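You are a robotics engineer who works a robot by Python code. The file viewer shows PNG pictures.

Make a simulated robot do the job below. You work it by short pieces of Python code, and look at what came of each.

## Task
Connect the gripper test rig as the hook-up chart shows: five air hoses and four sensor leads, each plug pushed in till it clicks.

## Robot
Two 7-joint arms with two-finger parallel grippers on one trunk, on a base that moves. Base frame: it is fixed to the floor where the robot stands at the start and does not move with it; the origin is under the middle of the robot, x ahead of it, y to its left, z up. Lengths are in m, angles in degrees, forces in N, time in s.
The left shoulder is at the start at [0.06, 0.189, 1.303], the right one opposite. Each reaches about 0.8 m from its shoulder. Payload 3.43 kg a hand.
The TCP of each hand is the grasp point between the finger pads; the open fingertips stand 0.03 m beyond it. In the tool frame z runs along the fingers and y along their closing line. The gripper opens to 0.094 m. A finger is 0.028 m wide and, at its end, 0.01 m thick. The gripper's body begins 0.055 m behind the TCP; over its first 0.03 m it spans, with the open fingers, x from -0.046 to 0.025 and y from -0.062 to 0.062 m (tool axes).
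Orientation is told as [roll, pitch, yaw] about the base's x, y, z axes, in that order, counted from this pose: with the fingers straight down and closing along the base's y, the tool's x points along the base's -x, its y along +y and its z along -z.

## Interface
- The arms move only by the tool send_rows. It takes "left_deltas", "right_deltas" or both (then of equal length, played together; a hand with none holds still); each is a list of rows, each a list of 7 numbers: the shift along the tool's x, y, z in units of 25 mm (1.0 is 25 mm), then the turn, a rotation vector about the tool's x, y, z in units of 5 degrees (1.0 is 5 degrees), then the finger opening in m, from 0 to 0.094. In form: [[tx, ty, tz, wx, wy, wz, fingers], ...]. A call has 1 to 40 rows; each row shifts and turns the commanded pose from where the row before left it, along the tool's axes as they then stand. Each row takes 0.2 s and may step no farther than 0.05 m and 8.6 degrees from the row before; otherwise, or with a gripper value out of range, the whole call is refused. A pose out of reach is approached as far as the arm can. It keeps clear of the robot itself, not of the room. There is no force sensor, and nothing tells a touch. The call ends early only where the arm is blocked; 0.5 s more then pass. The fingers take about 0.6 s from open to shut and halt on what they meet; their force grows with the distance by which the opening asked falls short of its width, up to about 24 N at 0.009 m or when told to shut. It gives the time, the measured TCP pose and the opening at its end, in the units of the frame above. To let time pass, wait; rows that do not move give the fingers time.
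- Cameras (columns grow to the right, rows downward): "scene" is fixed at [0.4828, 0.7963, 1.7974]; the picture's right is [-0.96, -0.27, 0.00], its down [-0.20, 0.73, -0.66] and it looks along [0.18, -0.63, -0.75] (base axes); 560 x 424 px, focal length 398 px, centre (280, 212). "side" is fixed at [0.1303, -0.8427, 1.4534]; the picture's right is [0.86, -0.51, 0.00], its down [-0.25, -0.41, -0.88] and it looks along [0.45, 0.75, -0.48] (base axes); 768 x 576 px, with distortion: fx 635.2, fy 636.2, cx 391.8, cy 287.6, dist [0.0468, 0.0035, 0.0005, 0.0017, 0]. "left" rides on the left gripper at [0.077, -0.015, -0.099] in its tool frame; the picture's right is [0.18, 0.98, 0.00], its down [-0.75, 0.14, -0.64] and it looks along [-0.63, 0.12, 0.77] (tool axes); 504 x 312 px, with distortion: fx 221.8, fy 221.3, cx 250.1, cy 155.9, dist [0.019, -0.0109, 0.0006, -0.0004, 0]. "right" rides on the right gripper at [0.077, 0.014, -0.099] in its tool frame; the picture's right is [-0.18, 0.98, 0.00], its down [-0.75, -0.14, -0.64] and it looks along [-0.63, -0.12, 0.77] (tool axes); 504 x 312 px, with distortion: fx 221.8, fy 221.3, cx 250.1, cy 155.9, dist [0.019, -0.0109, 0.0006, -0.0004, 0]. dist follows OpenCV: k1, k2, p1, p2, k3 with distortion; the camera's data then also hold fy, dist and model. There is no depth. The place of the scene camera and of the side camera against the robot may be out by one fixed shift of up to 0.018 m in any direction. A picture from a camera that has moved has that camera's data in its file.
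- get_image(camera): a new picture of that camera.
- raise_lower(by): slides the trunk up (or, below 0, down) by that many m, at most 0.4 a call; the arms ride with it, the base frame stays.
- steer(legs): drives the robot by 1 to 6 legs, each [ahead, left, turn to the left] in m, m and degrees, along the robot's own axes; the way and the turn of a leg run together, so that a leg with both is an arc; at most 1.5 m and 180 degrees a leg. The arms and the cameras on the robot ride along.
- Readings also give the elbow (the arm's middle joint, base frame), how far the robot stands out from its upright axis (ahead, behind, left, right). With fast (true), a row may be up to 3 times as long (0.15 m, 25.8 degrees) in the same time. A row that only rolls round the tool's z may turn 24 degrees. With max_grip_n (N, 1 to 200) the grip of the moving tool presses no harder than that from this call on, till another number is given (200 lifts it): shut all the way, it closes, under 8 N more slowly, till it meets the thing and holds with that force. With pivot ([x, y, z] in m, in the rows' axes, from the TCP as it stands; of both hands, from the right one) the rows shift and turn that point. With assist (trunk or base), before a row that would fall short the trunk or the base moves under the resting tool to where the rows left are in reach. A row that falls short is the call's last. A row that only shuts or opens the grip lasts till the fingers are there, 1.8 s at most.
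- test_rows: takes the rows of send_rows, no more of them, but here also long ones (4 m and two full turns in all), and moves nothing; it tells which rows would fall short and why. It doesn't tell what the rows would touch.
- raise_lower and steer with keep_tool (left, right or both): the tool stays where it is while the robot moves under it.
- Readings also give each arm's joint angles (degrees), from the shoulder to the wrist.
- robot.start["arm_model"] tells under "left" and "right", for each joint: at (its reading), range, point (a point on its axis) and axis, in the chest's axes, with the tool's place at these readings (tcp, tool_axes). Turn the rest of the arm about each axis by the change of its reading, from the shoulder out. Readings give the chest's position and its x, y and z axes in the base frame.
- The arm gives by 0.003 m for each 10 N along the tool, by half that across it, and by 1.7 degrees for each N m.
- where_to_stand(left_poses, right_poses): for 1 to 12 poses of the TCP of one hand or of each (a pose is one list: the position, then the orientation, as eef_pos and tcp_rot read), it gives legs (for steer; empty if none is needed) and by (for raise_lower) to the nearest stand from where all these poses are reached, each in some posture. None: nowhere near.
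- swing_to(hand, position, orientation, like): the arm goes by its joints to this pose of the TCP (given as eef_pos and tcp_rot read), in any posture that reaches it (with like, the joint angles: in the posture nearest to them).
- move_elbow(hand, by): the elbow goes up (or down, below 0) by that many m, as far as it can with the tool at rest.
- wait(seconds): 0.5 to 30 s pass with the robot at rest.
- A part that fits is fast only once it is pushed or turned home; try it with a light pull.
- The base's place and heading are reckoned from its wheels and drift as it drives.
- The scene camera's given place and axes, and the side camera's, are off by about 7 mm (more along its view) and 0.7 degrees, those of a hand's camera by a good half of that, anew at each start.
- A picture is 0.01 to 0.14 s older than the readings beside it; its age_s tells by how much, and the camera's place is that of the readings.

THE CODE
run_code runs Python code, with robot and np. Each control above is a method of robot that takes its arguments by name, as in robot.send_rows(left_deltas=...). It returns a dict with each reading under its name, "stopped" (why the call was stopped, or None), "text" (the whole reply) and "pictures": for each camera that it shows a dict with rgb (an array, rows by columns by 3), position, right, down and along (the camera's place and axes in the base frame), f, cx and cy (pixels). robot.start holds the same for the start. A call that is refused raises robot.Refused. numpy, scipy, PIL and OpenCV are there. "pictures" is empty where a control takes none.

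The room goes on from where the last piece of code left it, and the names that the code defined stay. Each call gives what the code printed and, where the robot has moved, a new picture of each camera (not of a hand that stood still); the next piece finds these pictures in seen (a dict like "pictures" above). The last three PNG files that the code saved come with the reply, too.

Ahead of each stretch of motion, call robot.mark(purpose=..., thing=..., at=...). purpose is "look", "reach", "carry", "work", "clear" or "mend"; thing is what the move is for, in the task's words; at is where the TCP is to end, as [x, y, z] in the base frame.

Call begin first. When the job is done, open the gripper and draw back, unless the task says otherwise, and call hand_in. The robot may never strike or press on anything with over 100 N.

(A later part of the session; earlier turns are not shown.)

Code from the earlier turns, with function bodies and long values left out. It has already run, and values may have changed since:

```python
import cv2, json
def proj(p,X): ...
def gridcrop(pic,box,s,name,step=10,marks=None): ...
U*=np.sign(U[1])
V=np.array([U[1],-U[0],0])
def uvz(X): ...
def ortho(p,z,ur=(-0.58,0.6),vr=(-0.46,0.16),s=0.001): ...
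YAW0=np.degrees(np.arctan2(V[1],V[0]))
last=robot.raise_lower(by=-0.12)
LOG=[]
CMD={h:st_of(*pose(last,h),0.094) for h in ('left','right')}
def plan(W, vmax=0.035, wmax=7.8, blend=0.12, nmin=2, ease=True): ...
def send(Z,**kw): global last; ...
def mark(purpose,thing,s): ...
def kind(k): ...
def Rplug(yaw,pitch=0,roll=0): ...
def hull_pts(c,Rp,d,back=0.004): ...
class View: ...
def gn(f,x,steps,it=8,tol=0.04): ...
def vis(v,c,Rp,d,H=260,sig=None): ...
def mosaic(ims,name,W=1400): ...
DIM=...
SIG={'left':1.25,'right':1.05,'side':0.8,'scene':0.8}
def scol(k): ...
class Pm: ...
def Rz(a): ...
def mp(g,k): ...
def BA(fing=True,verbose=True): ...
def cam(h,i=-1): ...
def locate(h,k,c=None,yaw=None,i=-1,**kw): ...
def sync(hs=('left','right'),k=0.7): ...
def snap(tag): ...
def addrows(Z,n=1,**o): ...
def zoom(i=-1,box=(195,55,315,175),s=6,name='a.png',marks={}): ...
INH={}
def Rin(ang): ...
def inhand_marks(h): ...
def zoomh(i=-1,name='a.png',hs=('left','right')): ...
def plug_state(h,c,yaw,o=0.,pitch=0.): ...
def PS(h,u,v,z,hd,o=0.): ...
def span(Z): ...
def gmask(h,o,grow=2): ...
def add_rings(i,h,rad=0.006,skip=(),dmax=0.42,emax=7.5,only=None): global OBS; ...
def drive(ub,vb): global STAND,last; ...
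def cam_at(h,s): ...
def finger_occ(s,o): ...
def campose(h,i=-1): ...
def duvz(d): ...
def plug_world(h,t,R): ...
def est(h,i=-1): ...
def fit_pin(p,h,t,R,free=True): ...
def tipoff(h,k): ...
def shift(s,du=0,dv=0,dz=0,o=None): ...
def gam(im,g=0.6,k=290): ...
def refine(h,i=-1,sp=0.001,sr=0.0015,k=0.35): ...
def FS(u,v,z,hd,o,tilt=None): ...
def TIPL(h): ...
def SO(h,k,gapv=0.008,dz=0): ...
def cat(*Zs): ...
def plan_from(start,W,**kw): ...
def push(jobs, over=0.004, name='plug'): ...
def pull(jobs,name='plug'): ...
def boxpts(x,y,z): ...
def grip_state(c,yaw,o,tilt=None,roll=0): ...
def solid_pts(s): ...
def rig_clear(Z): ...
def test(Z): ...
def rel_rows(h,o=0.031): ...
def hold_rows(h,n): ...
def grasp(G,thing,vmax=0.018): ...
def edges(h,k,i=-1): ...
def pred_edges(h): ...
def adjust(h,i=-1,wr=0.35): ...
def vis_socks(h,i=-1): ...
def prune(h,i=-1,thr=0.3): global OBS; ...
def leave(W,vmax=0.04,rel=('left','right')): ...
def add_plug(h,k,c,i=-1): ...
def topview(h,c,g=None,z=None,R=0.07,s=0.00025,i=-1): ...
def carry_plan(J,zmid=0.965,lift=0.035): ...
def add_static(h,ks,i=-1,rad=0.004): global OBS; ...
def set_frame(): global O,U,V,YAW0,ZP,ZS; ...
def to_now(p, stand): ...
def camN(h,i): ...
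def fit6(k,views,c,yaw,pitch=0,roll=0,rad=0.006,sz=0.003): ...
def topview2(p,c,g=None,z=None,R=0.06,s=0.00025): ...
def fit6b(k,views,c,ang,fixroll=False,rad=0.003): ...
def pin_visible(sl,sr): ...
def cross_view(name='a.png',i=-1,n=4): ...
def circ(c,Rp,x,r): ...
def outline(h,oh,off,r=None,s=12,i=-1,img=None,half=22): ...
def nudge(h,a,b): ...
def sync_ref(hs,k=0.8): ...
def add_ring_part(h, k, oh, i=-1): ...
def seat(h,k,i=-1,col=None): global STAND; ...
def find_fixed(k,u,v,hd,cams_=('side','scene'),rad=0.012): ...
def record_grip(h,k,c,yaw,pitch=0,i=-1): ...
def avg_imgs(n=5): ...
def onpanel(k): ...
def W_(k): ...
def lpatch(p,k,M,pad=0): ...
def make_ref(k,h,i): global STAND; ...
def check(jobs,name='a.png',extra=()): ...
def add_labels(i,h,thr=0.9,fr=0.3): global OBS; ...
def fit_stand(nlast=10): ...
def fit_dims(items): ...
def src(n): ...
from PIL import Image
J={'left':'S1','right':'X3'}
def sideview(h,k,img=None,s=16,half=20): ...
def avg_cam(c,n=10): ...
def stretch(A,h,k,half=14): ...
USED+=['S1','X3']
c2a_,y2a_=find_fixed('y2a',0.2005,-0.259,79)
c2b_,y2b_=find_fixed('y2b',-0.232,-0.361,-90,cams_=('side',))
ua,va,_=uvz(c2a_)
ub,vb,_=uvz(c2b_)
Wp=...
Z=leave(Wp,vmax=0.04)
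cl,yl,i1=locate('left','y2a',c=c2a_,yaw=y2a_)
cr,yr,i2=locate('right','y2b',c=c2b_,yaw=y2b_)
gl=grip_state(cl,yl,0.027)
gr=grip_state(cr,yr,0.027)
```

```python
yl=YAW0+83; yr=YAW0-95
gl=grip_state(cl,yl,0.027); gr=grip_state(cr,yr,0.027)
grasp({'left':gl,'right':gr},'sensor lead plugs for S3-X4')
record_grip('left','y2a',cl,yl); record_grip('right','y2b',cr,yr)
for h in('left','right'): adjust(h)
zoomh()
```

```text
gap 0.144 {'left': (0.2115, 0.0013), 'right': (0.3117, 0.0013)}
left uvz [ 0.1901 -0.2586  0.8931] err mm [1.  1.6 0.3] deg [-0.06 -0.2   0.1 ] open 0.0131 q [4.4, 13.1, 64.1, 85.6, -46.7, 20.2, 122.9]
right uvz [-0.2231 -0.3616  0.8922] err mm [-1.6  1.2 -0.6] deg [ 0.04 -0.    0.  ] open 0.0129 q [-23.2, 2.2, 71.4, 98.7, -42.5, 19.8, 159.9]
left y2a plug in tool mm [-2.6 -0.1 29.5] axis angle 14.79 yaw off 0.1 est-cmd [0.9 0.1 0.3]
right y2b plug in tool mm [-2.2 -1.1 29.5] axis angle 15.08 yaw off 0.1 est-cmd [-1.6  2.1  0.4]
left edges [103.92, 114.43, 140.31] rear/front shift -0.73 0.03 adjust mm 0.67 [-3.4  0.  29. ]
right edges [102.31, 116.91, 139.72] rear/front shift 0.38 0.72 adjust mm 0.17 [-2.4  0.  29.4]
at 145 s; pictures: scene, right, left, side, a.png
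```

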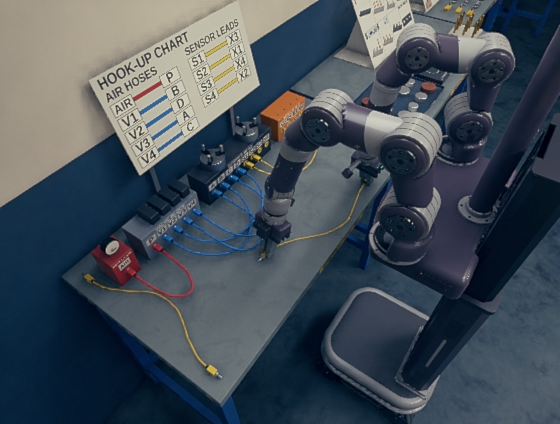

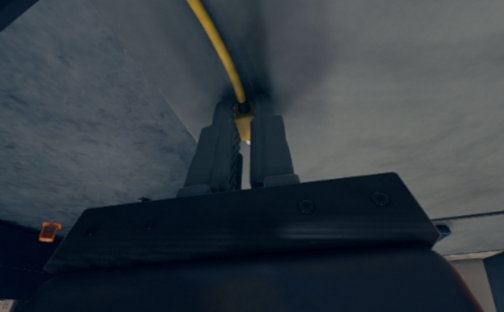

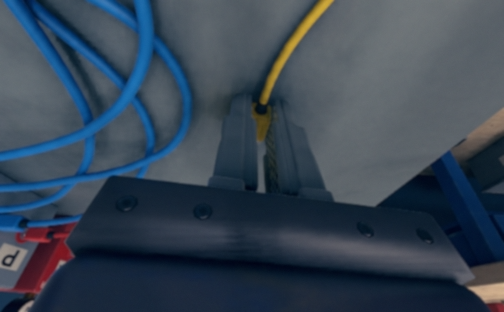

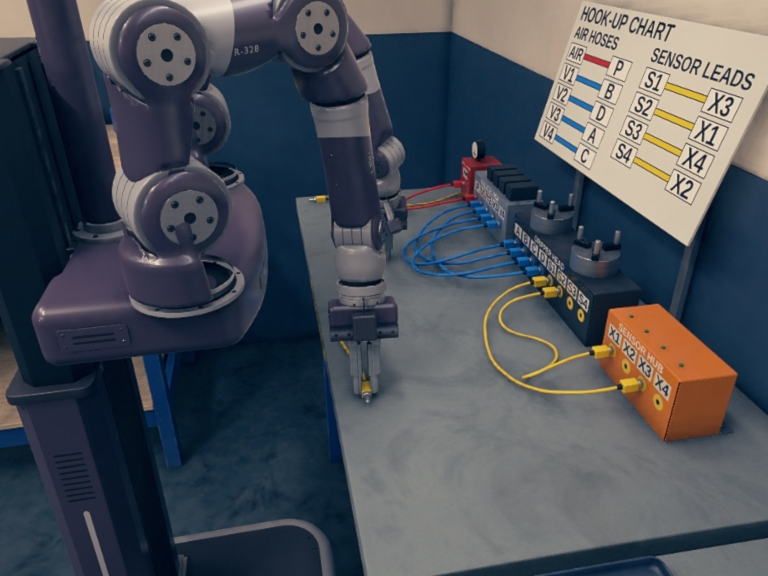

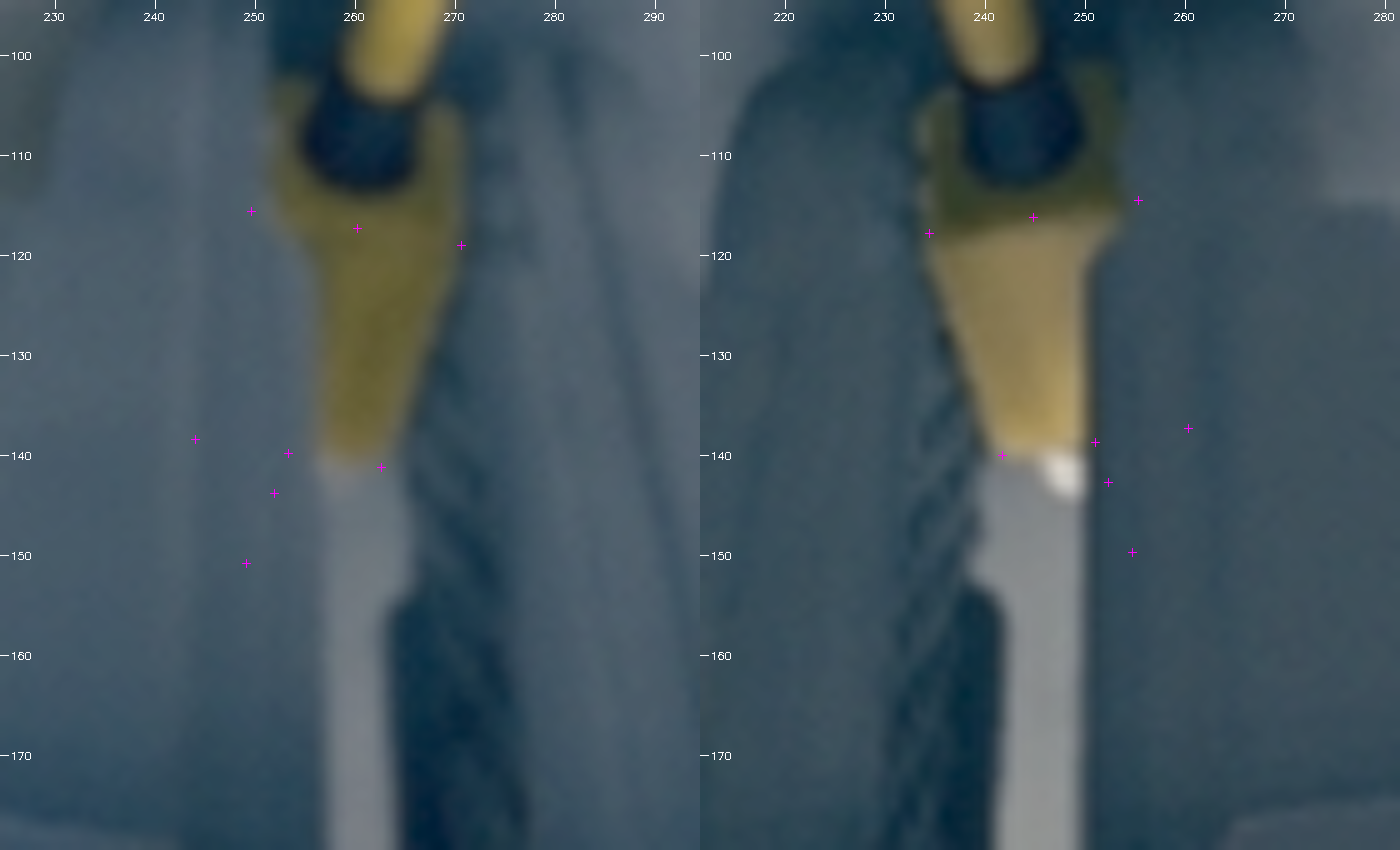

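```python
for h in('left','right'): nudge(h,-0.5,0.6)
J={'left':'S3','right':'X4'}
Wp={'left':[shift(CMD['left'],-0.005,-0.005,0.05),PS('left',0.02,-0.215,1.0,45),PS('left',-0.112,-0.062,0.94,3),SO('left','S3')],
    'right':[shift(CMD['right'],0,0,0.05),PS('right',-0.315,-0.245,1.0,-50),PS('right',-0.377,-0.062,0.94,-3.5),SO('right','X4')]}
Z=plan(Wp,vmax=0.035); addrows(Z,1); test(Z); print(span(Z))
```

```text
rows 17 gap 0.081 rig/table {'left': (0.0257, 0.0167), 'right': (0.0248, 0.0167)} every row is in reach
[0.442 0.436 0.421 0.405 0.39  0.376 0.363 0.352 0.345 0.34  0.335 0.33  0.325 0.322 0.32  0.32  0.32 ]
at 145 s; pictures: scene, side
```

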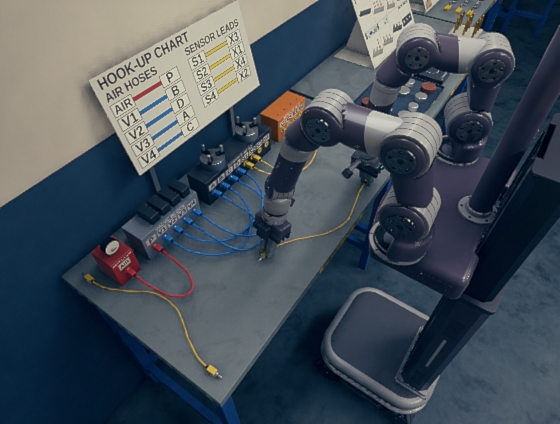

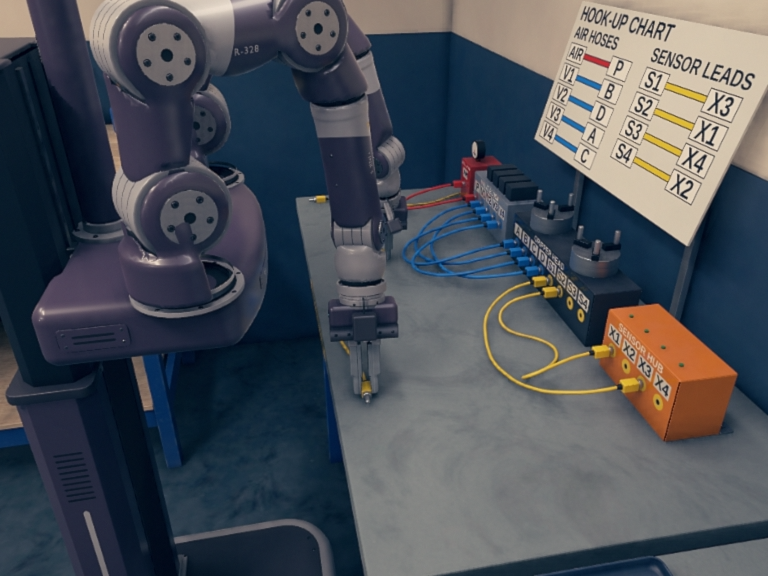

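```python
mark('carry','sensor lead to S3 and X4',Z['left'][-1]); send(Z); snap('so S3 X4')
oo=check(J)
A=avg_cam('side',10)
mosaic([sideview('left','S3',stretch(A,'left','S3'),s=22,half=14),sideview('right','X4',A,s=22,half=14),seat('left','S1'),seat('left','S2'),seat('right','X3'),seat('right','X1')],'b.png',1400)
```

```text
left uvz [-0.1201 -0.0432  0.9295] err mm [-0.1  3.8 -0.8] deg [-0.16  0.21  0.1 ] open 0.0131 q [-26.0, 57.8, 19.7, 50.6, -10.5, 38.7, 33.4]
right uvz [-0.3809 -0.0464  0.9317] err mm [-1.2 -0.2  0.8] deg [-0.26  0.22  0.1 ] open 0.0129 q [13.9, 54.0, 10.8, 75.1, 8.4, 25.4, -20.7]
58 left S4(-0.5,-0.9|7.6)
58 left labels B(0.3,-0.6|0.97) C(0.3,-0.5|0.94) D(-0.1,-0.5|0.98) S1(-0.1,-0.3|0.96) S4(0.2,-0.0|0.97)
  resid px [0.03 0.   0.08 0.07 0.05 0.06]
left tip-S3 [ 0.2 -5.1 -0.9] axis [-0.09  0.2 ] vs cmd [ 0.3  2.8 -1. ]
  slip px [-0.07  3.2 ]
58 right X2(-0.1,-0.7|4.5)
58 right labels X2(-0.3,-0.0|0.91) X3(-0.1,0.0|0.97)
  resid px [0.09 0.14 0.04]
right tip-X4 [-2.2 -8.2 -0.6] axis [-0.41  0.29] vs cmd [-1.9 -0.3 -0.8]
  slip px [-0.12 -0.86]
-1 left S1 depth off -3.6 lat 0.1 roll 2 yaw 2.8 rms 9.5
-1 left S2 depth off -1.2 lat 0.5 roll -1 yaw 1.4 rms 3.3
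-1 right X3 depth off -2.3 lat -0.4 roll -2 yaw 0.1 rms 9.3
-1 right X1 depth off -1.5 lat -0.6 roll 1 yaw 1.1 rms 9.2
at 150 s; pictures: scene, right, left, side, a.png, b.png
```

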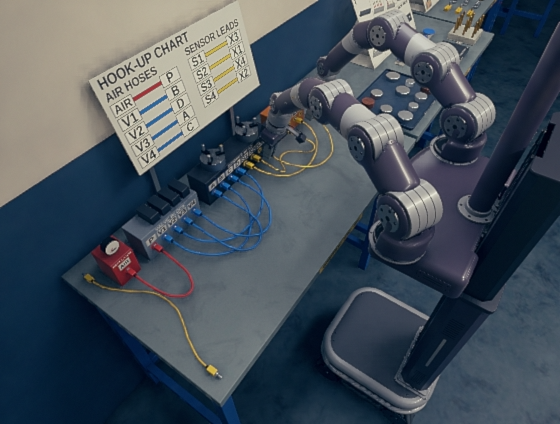

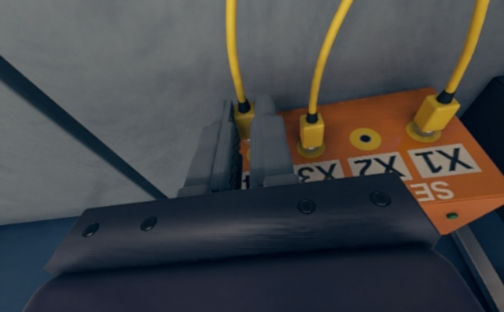

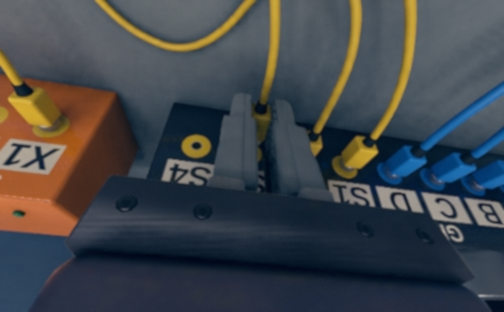

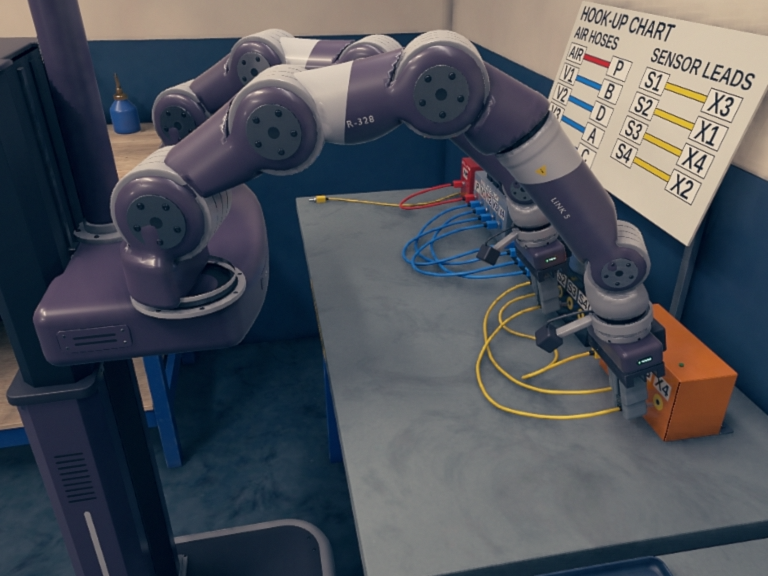

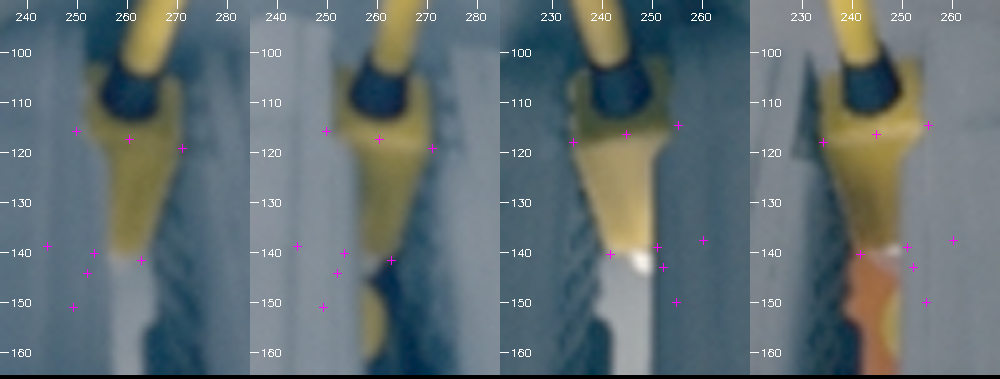

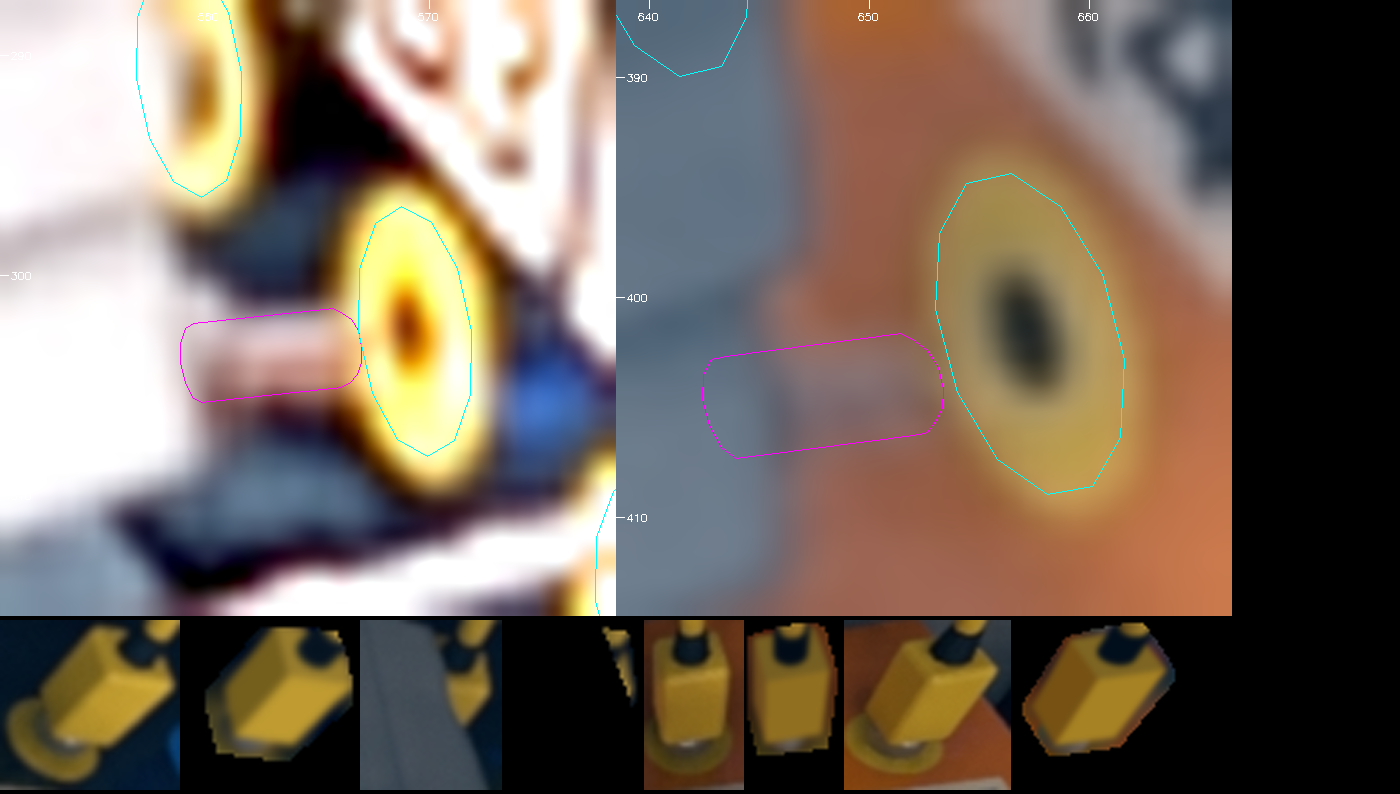

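```python
print([ (i,l['tag']) for i,l in enumerate(LOG)][44:] if 'tag' in LOG[0] else LOG[0].keys())
def seat2(h,k,i=-1,img=None,free=True,pose=None):
    d=DIM['y' if scol(k)=='y' else 'h']; p=dict(pose if pose is not None else (refine(h,i)[0] if h in('left','right') else camN(h,i)))
    if img is not None: p['rgb']=img
    c=W_(k)-V*(d['L']/2+d['lc']+0.0019); v=View(p,c,Rplug(YAW0),d,1,SIG[h]); x0,y0,x1,y1=v.box
    hp=hull_pts(c,Rplug(YAW0),dict(d,lp=-0.004),0.004); uv=proj(p,hp[[0,1,2,3,4,5,6,7,12,13,14,15]]); M=np.zeros((y1-y0,x1-x0),np.uint8); cv2.fillConvexPoly(M,cv2.convexHull(np.round(uv-[x0,y0]).astype(np.int32)),1)
    M=cv2.dilate(M,np.ones((5,5) if h in('left','right') else (3,3),np.uint8))
    if h in('left','right'): M=M&gmask(h,LOG[i]['r'][h+'_opening'])[y0:y1,x0:x1]
    v.M=M.ravel()>0; v.Y=v.im.reshape(-1,3)[v.M]; dd=dict(d,lp=0.0)
    f=lambda x:np.r_[v.res(c+x[0]*V+x[1]*U,Rplug(YAW0+x[3],0,x[2]),dd),x[3]*(8 if free else 200),x[1]*(0 if free else 3e5)]
    x,r,H=gn(f,[0,0,0,0],[.0003,.0003,2,1],10); im=vis(v,c+x[0]*V+x[1]*U,Rplug(YAW0+x[3],0,x[2]),dd,170)
    print(i,h,k,'depth off %.1f lat %.1f roll %.0f yaw %.1f rms %.1f'%(x[0]*1000-1.9,x[1]*1000,x[2],x[3],np.sqrt((r**2).mean()))); return im
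ims=[]
for k in ['S1','S2','X1','X3']:
    ims.append(seat2('side',k,56,free=False))
for h,k,i in [('left','S1',58),('left','X1',58),('left','D',58),('left','C',58),('left','S2',53),('left','S2',54),('left','C',53),('left','B',53),('right','X3',58),('right','X1',58),('right','X1',53)]:
    ims.append(seat2(h,k,i,free=False))
mosaic(ims,'a.png',1500)
```

```text
[(44, 'standoff S2 X1'), (45, 'pushed S2 X1'), (46, 'pulled S2 X1'), (47, 'hover y2b'), (48, 'ctx'), (49, 'grip sensor lead twisted round its neighbour'), (50, 'untwist'), (51, 'over y3'), (52, 'grip sensor lead plugs for S1-X3'), (53, 'so S1 X3'), (54, 'pushed S1 X3'), (55, 'pulled S1 X3'), (56, 'over y2'), (57, 'grip sensor lead plugs for S3-X4'), (58, 'so S3 X4')]
56 side S1 depth off -3.0 lat 0.1 roll 4 yaw 0.0 rms 10.9
56 side S2 depth off -0.7 lat 0.6 roll 5 yaw 0.0 rms 12.4
56 side X1 depth off -1.1 lat -0.1 roll 6 yaw 0.2 rms 13.5
56 side X3 depth off -1.8 lat -0.9 roll 3 yaw 0.4 rms 13.1
58 left S1 depth off -3.4 lat 0.0 roll 1 yaw 1.5 rms 10.6
58 left X1 depth off -1.8 lat 0.5 roll -2 yaw -1.8 rms 10.2
58 left D depth off -1.5 lat -0.3 roll 4 yaw 2.2 rms 10.0
58 left C depth off -2.2 lat 0.1 roll 5 yaw 1.1 rms 7.6
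53 left S2 depth off -0.8 lat -0.0 roll 3 yaw -0.4 rms 10.6
54 left S2 depth off -0.8 lat -0.2 roll 3 yaw -1.3 rms 10.0
53 left C depth off -2.2 lat -0.1 roll 2 yaw 1.7 rms 9.3
53 left B depth off -1.9 lat 0.5 roll 4 yaw 0.0 rms 6.8
58 right X3 depth off -2.3 lat -0.4 roll -3 yaw -0.0 rms 9.4
58 right X1 depth off -1.6 lat -0.7 roll 1 yaw 1.0 rms 9.9
53 right X1 depth off -1.6 lat -0.2 roll -0 yaw 1.1 rms 9.8
at 150 s; pictures: a.png
```

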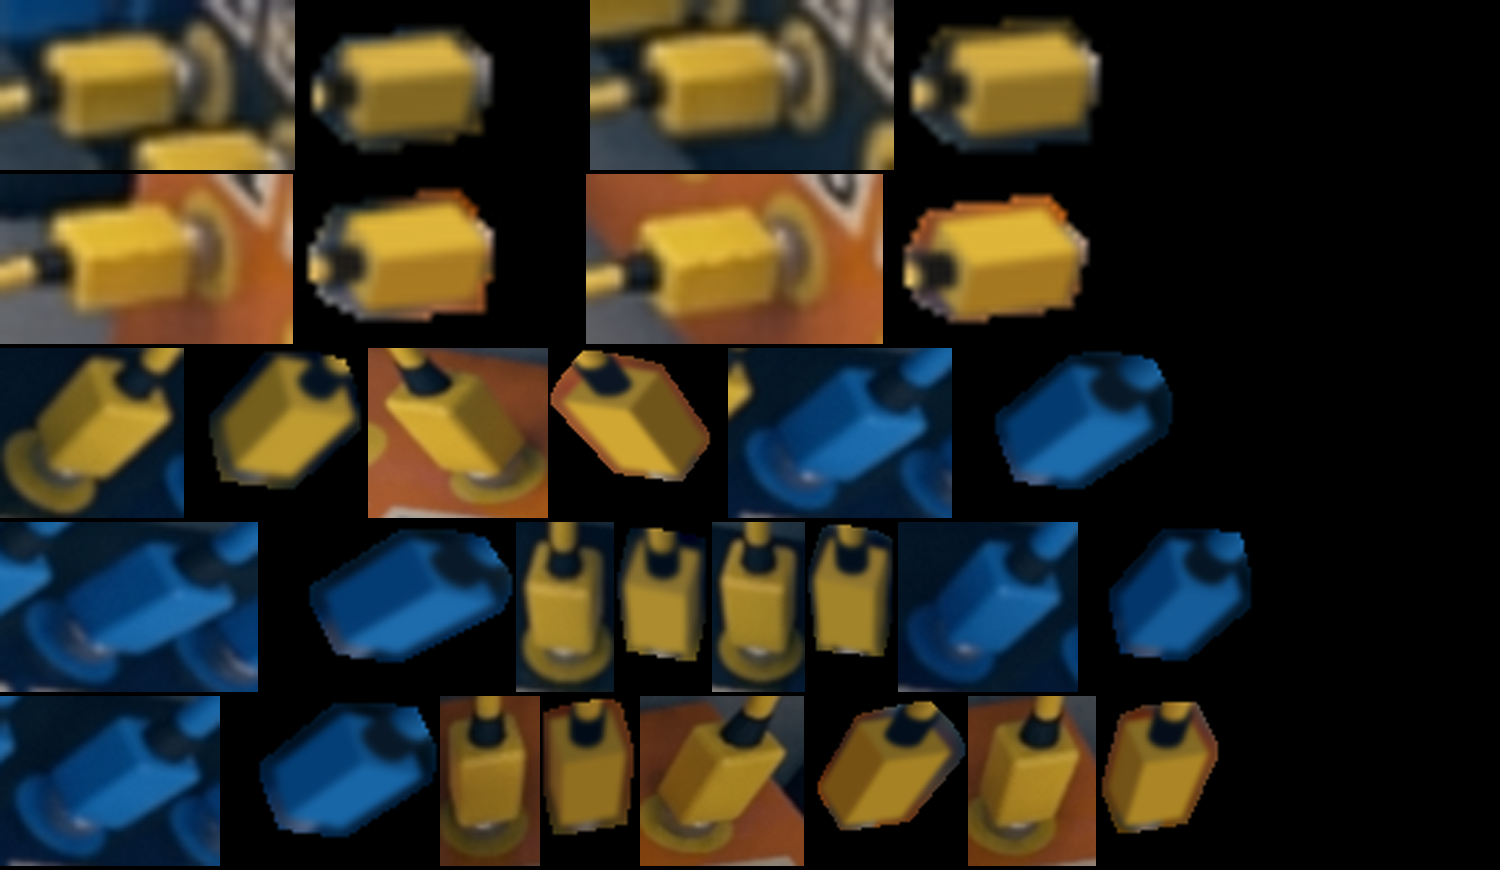

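```python
def push_hold(jobs,over=0.006,name='plug'):
    Z={}
    for h,(k,o) in jobs.items():
        s0=shift(CMD[h],-o[0],-o[1],-o[2]); lp=DIM[kind(INH[h]['k'])]['lp']; a=o[1]
        ds=[min(a*0.6,-0.003),-0.0012,0.003,0.008,lp+0.001,lp+over,lp+over]
        Z[h]=np.array([shift(s0,0,d) for d in ds])
    h=list(jobs)[0]; mark('work',name+' into '+' and '.join(j[0] for j in jobs.values()),Z[h][-1]); send(Z); snap('pressing '+' '.join(j[0] for j in jobs.values()))
for h in oo: oo[h][2]-=0.0003
push_hold({h:(J[h],oo[h]) for h in J},over=0.006,name='sensor lead plugs')
oo=check(J)
```

```text
left uvz [-0.1197 -0.0282  0.93  ] err mm [ 0.6 -4.4 -1.5] deg [ 0.04 -0.49  0.2 ] open 0.0131 q [-25.0, 64.7, 14.6, 43.6, -8.7, 44.5, 30.4]
right uvz [-0.3803 -0.0251  0.9315] err mm [-2.8 -5.  -0.3] deg [-0.16 -0.58  0.1 ] open 0.0129 q [12.9, 59.7, 7.5, 67.3, 6.2, 31.6, -17.5]
59 left S4(1.0,0.3|7.0)
59 left labels B(1.7,-0.1|0.97) C(1.8,0.1|0.94) D(1.1,0.0|0.98) S1(0.8,0.1|0.96) S4(-0.0,0.3|0.96)
  resid px [0.04 0.13 0.2  0.09 0.04 0.08]
left tip-S3 [ 0.2 10.8  0.3] axis [-0.12 -0.37] vs cmd [ 0.4 -4.1 -0.6]
  slip px [-0.1   2.37]
59 right X2(0.1,-0.5|5.0)
59 right labels X2(-0.3,-0.1|0.92) X3(-0.1,0.1|0.94)
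  resid px [0.13 0.2  0.1 ]
right tip-X4 [ 0.2 11.8 -0. ] axis [-0.33 -0.49] vs cmd [-1.9 -6.1 -0.6]
  slip px [-0.12 -0.47]
at 151 s; pictures: scene, right, left, side, a.png
```

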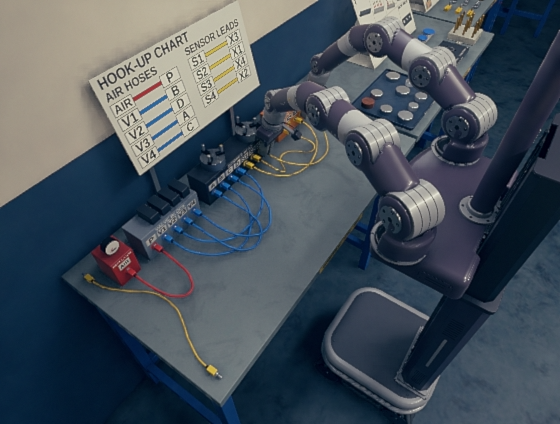

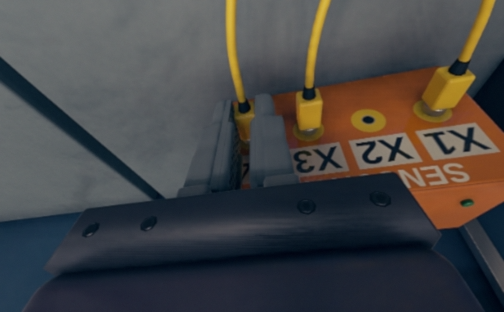

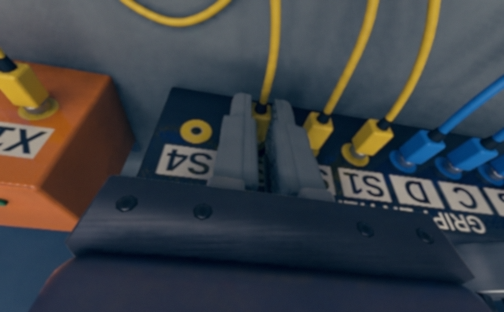

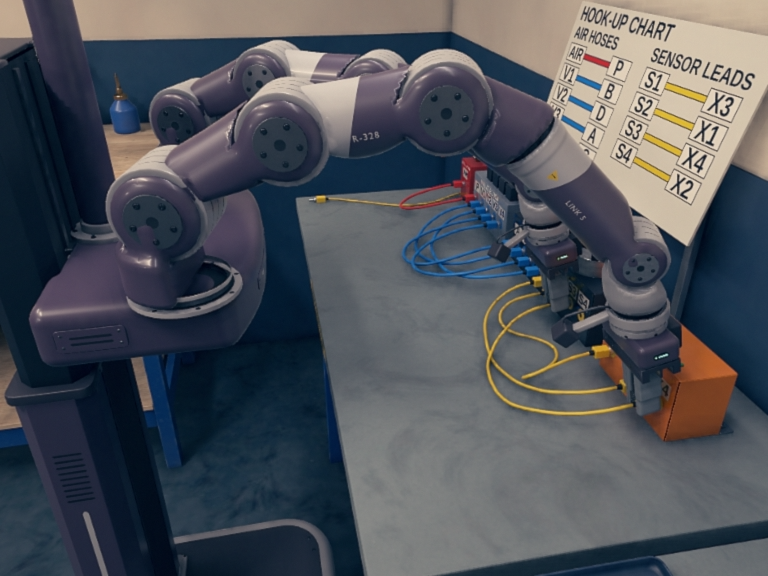

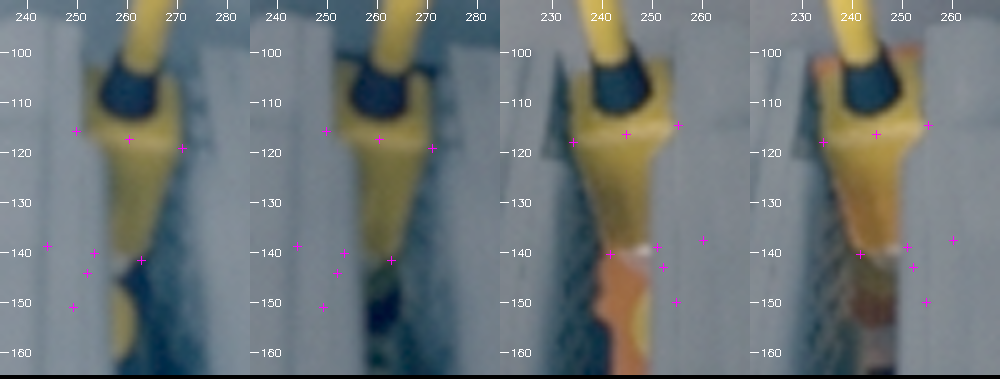

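```python
Z={'left':np.array([shift(CMD['left'],0,d) for d in(0.004,0.004)]),'right':np.array([shift(CMD['right'],0,d) for d in(0.003,0.003)])}
mark('work','sensor lead plugs pressed home in S3 and X4',Z['left'][-1]); send(Z); snap('pressing2 S3 X4')
oo=check(J)
```

```text
left uvz [-0.1197 -0.028   0.9302] err mm [ 0.5 -8.1 -1.3] deg [-0.06 -0.79  0.3 ] open 0.0131 q [-24.9, 65.8, 13.8, 42.6, -8.4, 45.5, 30.0]
right uvz [-0.3804 -0.025   0.9316] err mm [-2.8 -7.9 -0.2] deg [-0.26 -0.78  0.2 ] open 0.0129 q [12.9, 60.3, 7.2, 66.5, 5.9, 32.3, -17.2]
60 left S4(0.4,-0.8|7.8)
60 left labels B(1.9,-0.3|0.97) C(2.0,-0.2|0.94) D(1.2,-0.2|0.98) S1(0.8,-0.1|0.96) S4(0.0,0.3|0.96)
  resid px [0.04 0.13 0.21 0.1  0.06 0.09]
left tip-S3 [ 0.3 10.9  0.2] axis [-0.1  -0.73] vs cmd [ 0.4 -7.9 -0.5]
  slip px [-0.57  2.25]
60 right X2(-0.1,-0.8|5.3)
60 right labels X2(-0.3,-0.1|0.91) X3(0.0,0.1|0.96)
  resid px [0.12 0.19 0.1 ]
right tip-X4 [ 0.1 11.7  0. ] axis [-0.4  -0.65] vs cmd [-1.8 -9.1 -0.4]
  slip px [-0.32 -0.51]
at 152 s; pictures: scene, side, a.png
```

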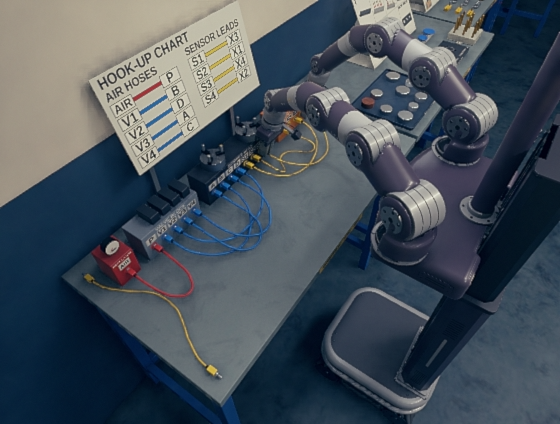

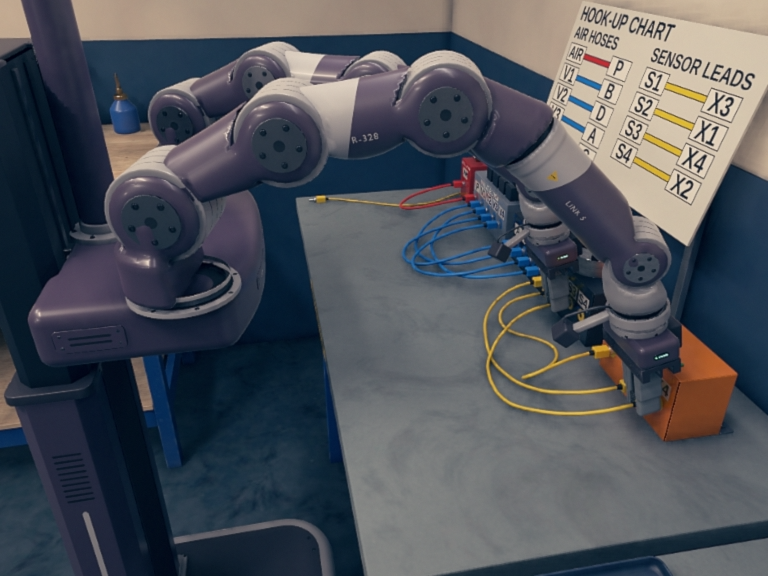

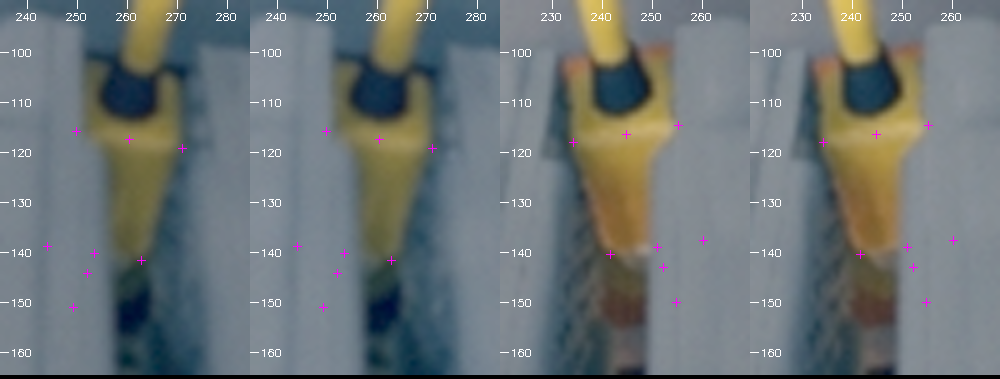

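```python
Z={'left':np.array([shift(CMD['left'],0,d) for d in(-0.008,)]),'right':np.array([shift(CMD['right'],0,d) for d in(-0.008,)])}
mark('work','light pull on sensor lead plugs in S3 and X4',Z['left'][-1]); send(Z)
pull(J,'sensor lead plug')
oo=check(J)
```

```text
left uvz [-0.1197 -0.0283  0.9298] err mm [ 0.5 -0.5 -1.7] deg [-0.06 -0.19  0.1 ] open 0.0131 q [-25.1, 63.4, 15.5, 44.9, -9.1, 43.2, 30.9]
right uvz [-0.3802 -0.0252  0.9312] err mm [-2.7 -0.2 -0.6] deg [-0.26 -0.28  0.2 ] open 0.0129 q [13.0, 58.6, 8.1, 68.6, 6.5, 30.2, -17.9]
left uvz [-0.12   -0.0294  0.9315] err mm [0.3 4.5 0. ] deg [ 0.04  0.41 -0.3 ] open 0.0138 q [-25.3, 60.9, 17.3, 47.2, -9.6, 40.8, 31.8]
right uvz [-0.3797 -0.0286  0.9317] err mm [-2.2  2.5 -0.1] deg [-0.26  0.42  0.  ] open 0.014 q [13.2, 56.4, 9.4, 71.3, 7.3, 27.8, -18.8]
61 left S4(-0.6,-0.5|8.3)
61 left labels C(0.4,-0.1|0.94) D(0.1,-0.2|0.99) S1(0.1,-0.1|0.96) S4(0.0,0.1|0.96)
  resid px [0.04 0.07 0.09 0.02 0.06]
left tip-S3 [ 0.3 10.   0.2] axis [-0.1  0.4] vs cmd [ 0.8  4.7 -1.3]
  slip px [0.67 2.28]
61 right X2(0.3,0.1|5.0)
61 right labels X2(-0.3,0.0|0.91) X3(-0.2,0.1|0.95)
  resid px [0.13 0.19 0.07]
right tip-X4 [0.1 9.1 1. ] axis [-0.47  0.47] vs cmd [-1.8  1.8 -0.2]
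  slip px [2.32 0.39]
at 153 s; pictures: scene, right, side, a.png
```

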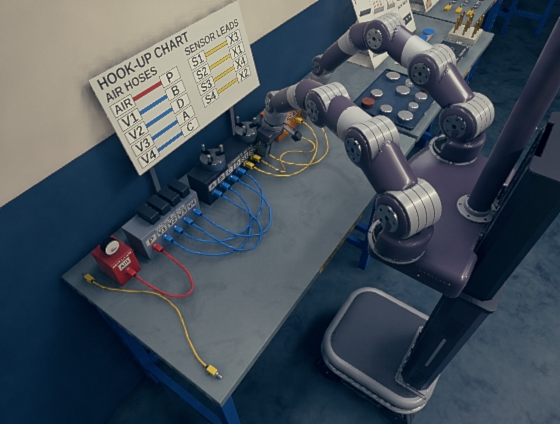

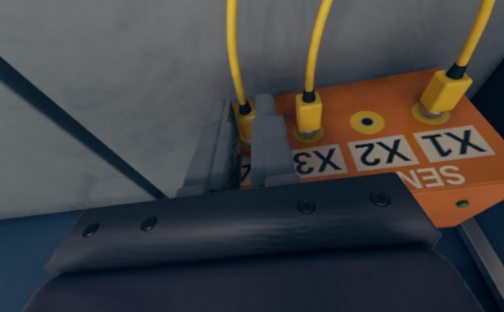

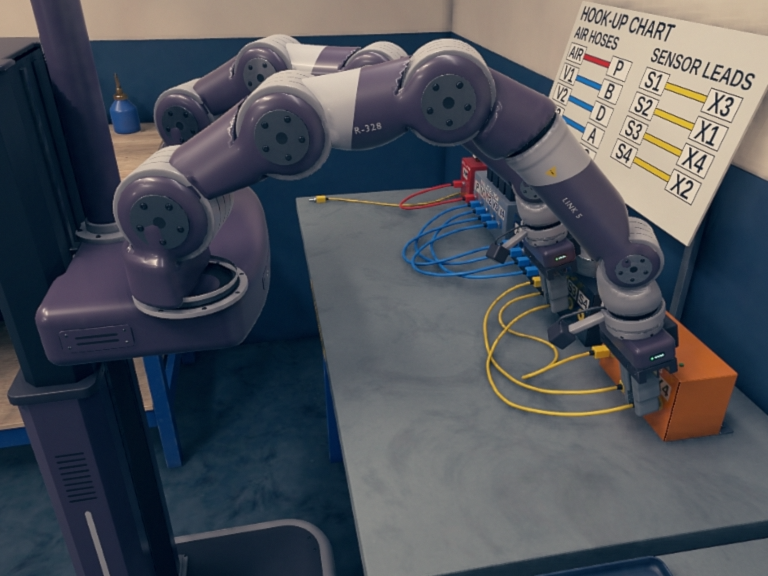

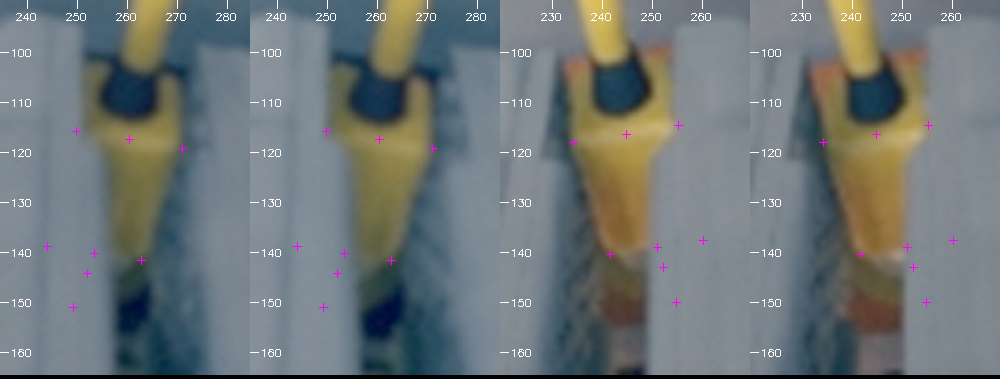

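```python
USED+=['S3','X4']
AM=robot.start['arm_model']
for h in('left','right'):
    print(h,{k:(v if k!='joints' else [ (j['at'],j['range']) for j in v]) for k,v in AM[h].items()} if isinstance(AM[h],dict) else AM[h])
print(last['text'])
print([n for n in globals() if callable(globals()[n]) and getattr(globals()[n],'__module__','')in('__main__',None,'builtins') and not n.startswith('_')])
```

```text
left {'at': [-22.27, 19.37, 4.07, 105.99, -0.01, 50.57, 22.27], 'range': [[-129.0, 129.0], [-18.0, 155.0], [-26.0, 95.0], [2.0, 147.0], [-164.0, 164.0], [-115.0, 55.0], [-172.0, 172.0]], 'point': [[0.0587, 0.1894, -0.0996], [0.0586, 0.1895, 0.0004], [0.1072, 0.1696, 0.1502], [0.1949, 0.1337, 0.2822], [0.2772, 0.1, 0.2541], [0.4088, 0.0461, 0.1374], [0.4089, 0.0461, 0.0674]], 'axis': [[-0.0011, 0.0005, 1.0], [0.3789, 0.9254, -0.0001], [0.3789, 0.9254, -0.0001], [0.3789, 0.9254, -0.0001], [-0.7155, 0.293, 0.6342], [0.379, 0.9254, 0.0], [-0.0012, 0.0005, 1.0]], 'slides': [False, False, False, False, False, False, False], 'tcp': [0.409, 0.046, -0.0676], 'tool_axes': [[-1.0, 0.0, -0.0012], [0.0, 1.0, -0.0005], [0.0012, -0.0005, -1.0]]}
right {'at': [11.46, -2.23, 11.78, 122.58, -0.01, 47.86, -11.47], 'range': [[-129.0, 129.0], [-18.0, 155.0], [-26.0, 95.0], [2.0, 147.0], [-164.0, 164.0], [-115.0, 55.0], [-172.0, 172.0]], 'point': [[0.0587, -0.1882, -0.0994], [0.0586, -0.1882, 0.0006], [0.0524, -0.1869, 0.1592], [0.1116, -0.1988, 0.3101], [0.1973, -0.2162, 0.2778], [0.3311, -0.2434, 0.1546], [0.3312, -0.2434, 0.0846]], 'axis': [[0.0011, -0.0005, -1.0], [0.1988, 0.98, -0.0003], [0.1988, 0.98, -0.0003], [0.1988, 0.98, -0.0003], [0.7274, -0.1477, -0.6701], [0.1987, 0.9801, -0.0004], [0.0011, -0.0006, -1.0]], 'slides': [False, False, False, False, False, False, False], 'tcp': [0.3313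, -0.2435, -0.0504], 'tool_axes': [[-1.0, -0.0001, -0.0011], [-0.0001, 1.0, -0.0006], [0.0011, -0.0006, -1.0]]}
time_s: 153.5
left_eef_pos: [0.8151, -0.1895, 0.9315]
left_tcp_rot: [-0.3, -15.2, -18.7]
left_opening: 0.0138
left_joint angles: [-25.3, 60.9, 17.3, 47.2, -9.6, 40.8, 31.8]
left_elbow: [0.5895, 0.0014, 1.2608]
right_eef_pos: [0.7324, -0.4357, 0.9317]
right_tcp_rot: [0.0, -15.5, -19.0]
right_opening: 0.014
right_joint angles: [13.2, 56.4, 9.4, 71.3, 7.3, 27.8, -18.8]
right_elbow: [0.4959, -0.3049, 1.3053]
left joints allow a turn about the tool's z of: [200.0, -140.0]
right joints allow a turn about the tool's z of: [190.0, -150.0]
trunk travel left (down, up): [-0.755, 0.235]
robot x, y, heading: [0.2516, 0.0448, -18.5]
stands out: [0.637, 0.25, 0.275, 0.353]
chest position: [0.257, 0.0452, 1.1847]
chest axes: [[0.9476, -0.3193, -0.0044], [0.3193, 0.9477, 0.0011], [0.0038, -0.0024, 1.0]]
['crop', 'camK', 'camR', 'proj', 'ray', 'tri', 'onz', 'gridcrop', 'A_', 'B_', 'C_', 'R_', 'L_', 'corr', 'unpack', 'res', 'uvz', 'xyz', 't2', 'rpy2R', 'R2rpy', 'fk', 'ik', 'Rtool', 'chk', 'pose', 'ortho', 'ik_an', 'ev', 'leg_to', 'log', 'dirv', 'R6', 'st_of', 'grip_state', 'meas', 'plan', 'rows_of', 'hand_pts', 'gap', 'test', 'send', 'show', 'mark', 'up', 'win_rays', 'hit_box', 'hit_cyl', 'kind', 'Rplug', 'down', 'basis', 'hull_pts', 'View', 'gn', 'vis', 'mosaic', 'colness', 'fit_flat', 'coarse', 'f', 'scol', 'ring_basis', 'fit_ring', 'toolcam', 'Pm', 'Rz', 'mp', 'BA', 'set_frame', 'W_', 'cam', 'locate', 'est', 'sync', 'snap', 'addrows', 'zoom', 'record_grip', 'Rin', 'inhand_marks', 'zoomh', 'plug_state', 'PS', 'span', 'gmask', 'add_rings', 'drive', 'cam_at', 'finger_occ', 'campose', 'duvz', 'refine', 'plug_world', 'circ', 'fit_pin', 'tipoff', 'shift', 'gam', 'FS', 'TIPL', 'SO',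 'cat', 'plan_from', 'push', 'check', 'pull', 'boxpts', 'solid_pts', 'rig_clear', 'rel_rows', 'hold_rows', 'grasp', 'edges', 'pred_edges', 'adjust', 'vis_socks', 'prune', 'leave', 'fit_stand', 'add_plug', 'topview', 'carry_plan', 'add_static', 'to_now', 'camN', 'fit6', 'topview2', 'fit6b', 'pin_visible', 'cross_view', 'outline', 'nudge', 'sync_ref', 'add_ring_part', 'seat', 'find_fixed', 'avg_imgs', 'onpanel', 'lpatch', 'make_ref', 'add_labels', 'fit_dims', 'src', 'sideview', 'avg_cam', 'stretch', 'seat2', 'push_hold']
at 153 s; pictures: none, as the robot has not moved
```

```python
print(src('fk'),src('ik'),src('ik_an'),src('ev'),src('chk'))
i=58
Image.fromarray(ortho(camN('scene',-1),ZP,ur=(0.15,0.62),vr=(-0.46,0.16),s=0.0006)).save('o.png')
p=camN('scene',-1); A=avg_cam('scene',6)
Image.fromarray(gridcrop(gam(A),(60,220,260,400),6,None,20)).save('a.png')
```

```text
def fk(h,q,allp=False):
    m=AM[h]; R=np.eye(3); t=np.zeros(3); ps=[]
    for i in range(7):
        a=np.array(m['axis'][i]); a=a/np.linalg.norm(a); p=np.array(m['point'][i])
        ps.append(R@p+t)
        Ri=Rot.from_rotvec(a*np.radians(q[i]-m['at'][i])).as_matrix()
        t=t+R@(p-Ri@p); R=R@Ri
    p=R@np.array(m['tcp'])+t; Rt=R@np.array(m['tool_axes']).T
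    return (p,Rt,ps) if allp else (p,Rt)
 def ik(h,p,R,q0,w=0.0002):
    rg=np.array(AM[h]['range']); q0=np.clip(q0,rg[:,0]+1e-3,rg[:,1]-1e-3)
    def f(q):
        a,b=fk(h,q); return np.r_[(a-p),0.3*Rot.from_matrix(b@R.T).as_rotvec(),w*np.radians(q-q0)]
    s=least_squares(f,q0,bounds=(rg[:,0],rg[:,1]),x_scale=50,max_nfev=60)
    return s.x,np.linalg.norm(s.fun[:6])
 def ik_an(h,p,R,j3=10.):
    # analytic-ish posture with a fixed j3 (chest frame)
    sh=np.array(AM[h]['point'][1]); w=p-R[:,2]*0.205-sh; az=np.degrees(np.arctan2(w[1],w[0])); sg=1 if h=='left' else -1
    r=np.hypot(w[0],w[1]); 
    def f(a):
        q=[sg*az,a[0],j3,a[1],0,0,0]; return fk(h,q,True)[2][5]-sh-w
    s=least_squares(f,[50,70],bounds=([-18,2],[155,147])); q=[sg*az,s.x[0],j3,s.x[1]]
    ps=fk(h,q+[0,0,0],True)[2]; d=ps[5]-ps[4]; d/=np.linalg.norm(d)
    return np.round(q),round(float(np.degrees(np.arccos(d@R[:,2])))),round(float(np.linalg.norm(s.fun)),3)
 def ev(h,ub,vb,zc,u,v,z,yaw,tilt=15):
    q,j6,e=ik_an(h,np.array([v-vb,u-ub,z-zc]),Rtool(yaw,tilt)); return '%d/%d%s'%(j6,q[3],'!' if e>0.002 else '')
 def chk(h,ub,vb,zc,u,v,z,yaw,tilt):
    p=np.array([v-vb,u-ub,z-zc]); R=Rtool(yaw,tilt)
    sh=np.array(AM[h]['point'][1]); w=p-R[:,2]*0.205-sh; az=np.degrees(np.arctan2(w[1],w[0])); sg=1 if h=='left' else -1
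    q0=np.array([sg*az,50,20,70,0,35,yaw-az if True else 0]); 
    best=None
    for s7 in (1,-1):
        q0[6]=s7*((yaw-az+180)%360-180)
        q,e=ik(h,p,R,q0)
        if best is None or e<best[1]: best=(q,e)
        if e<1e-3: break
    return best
at 153 s; pictures: o.png, a.png
```

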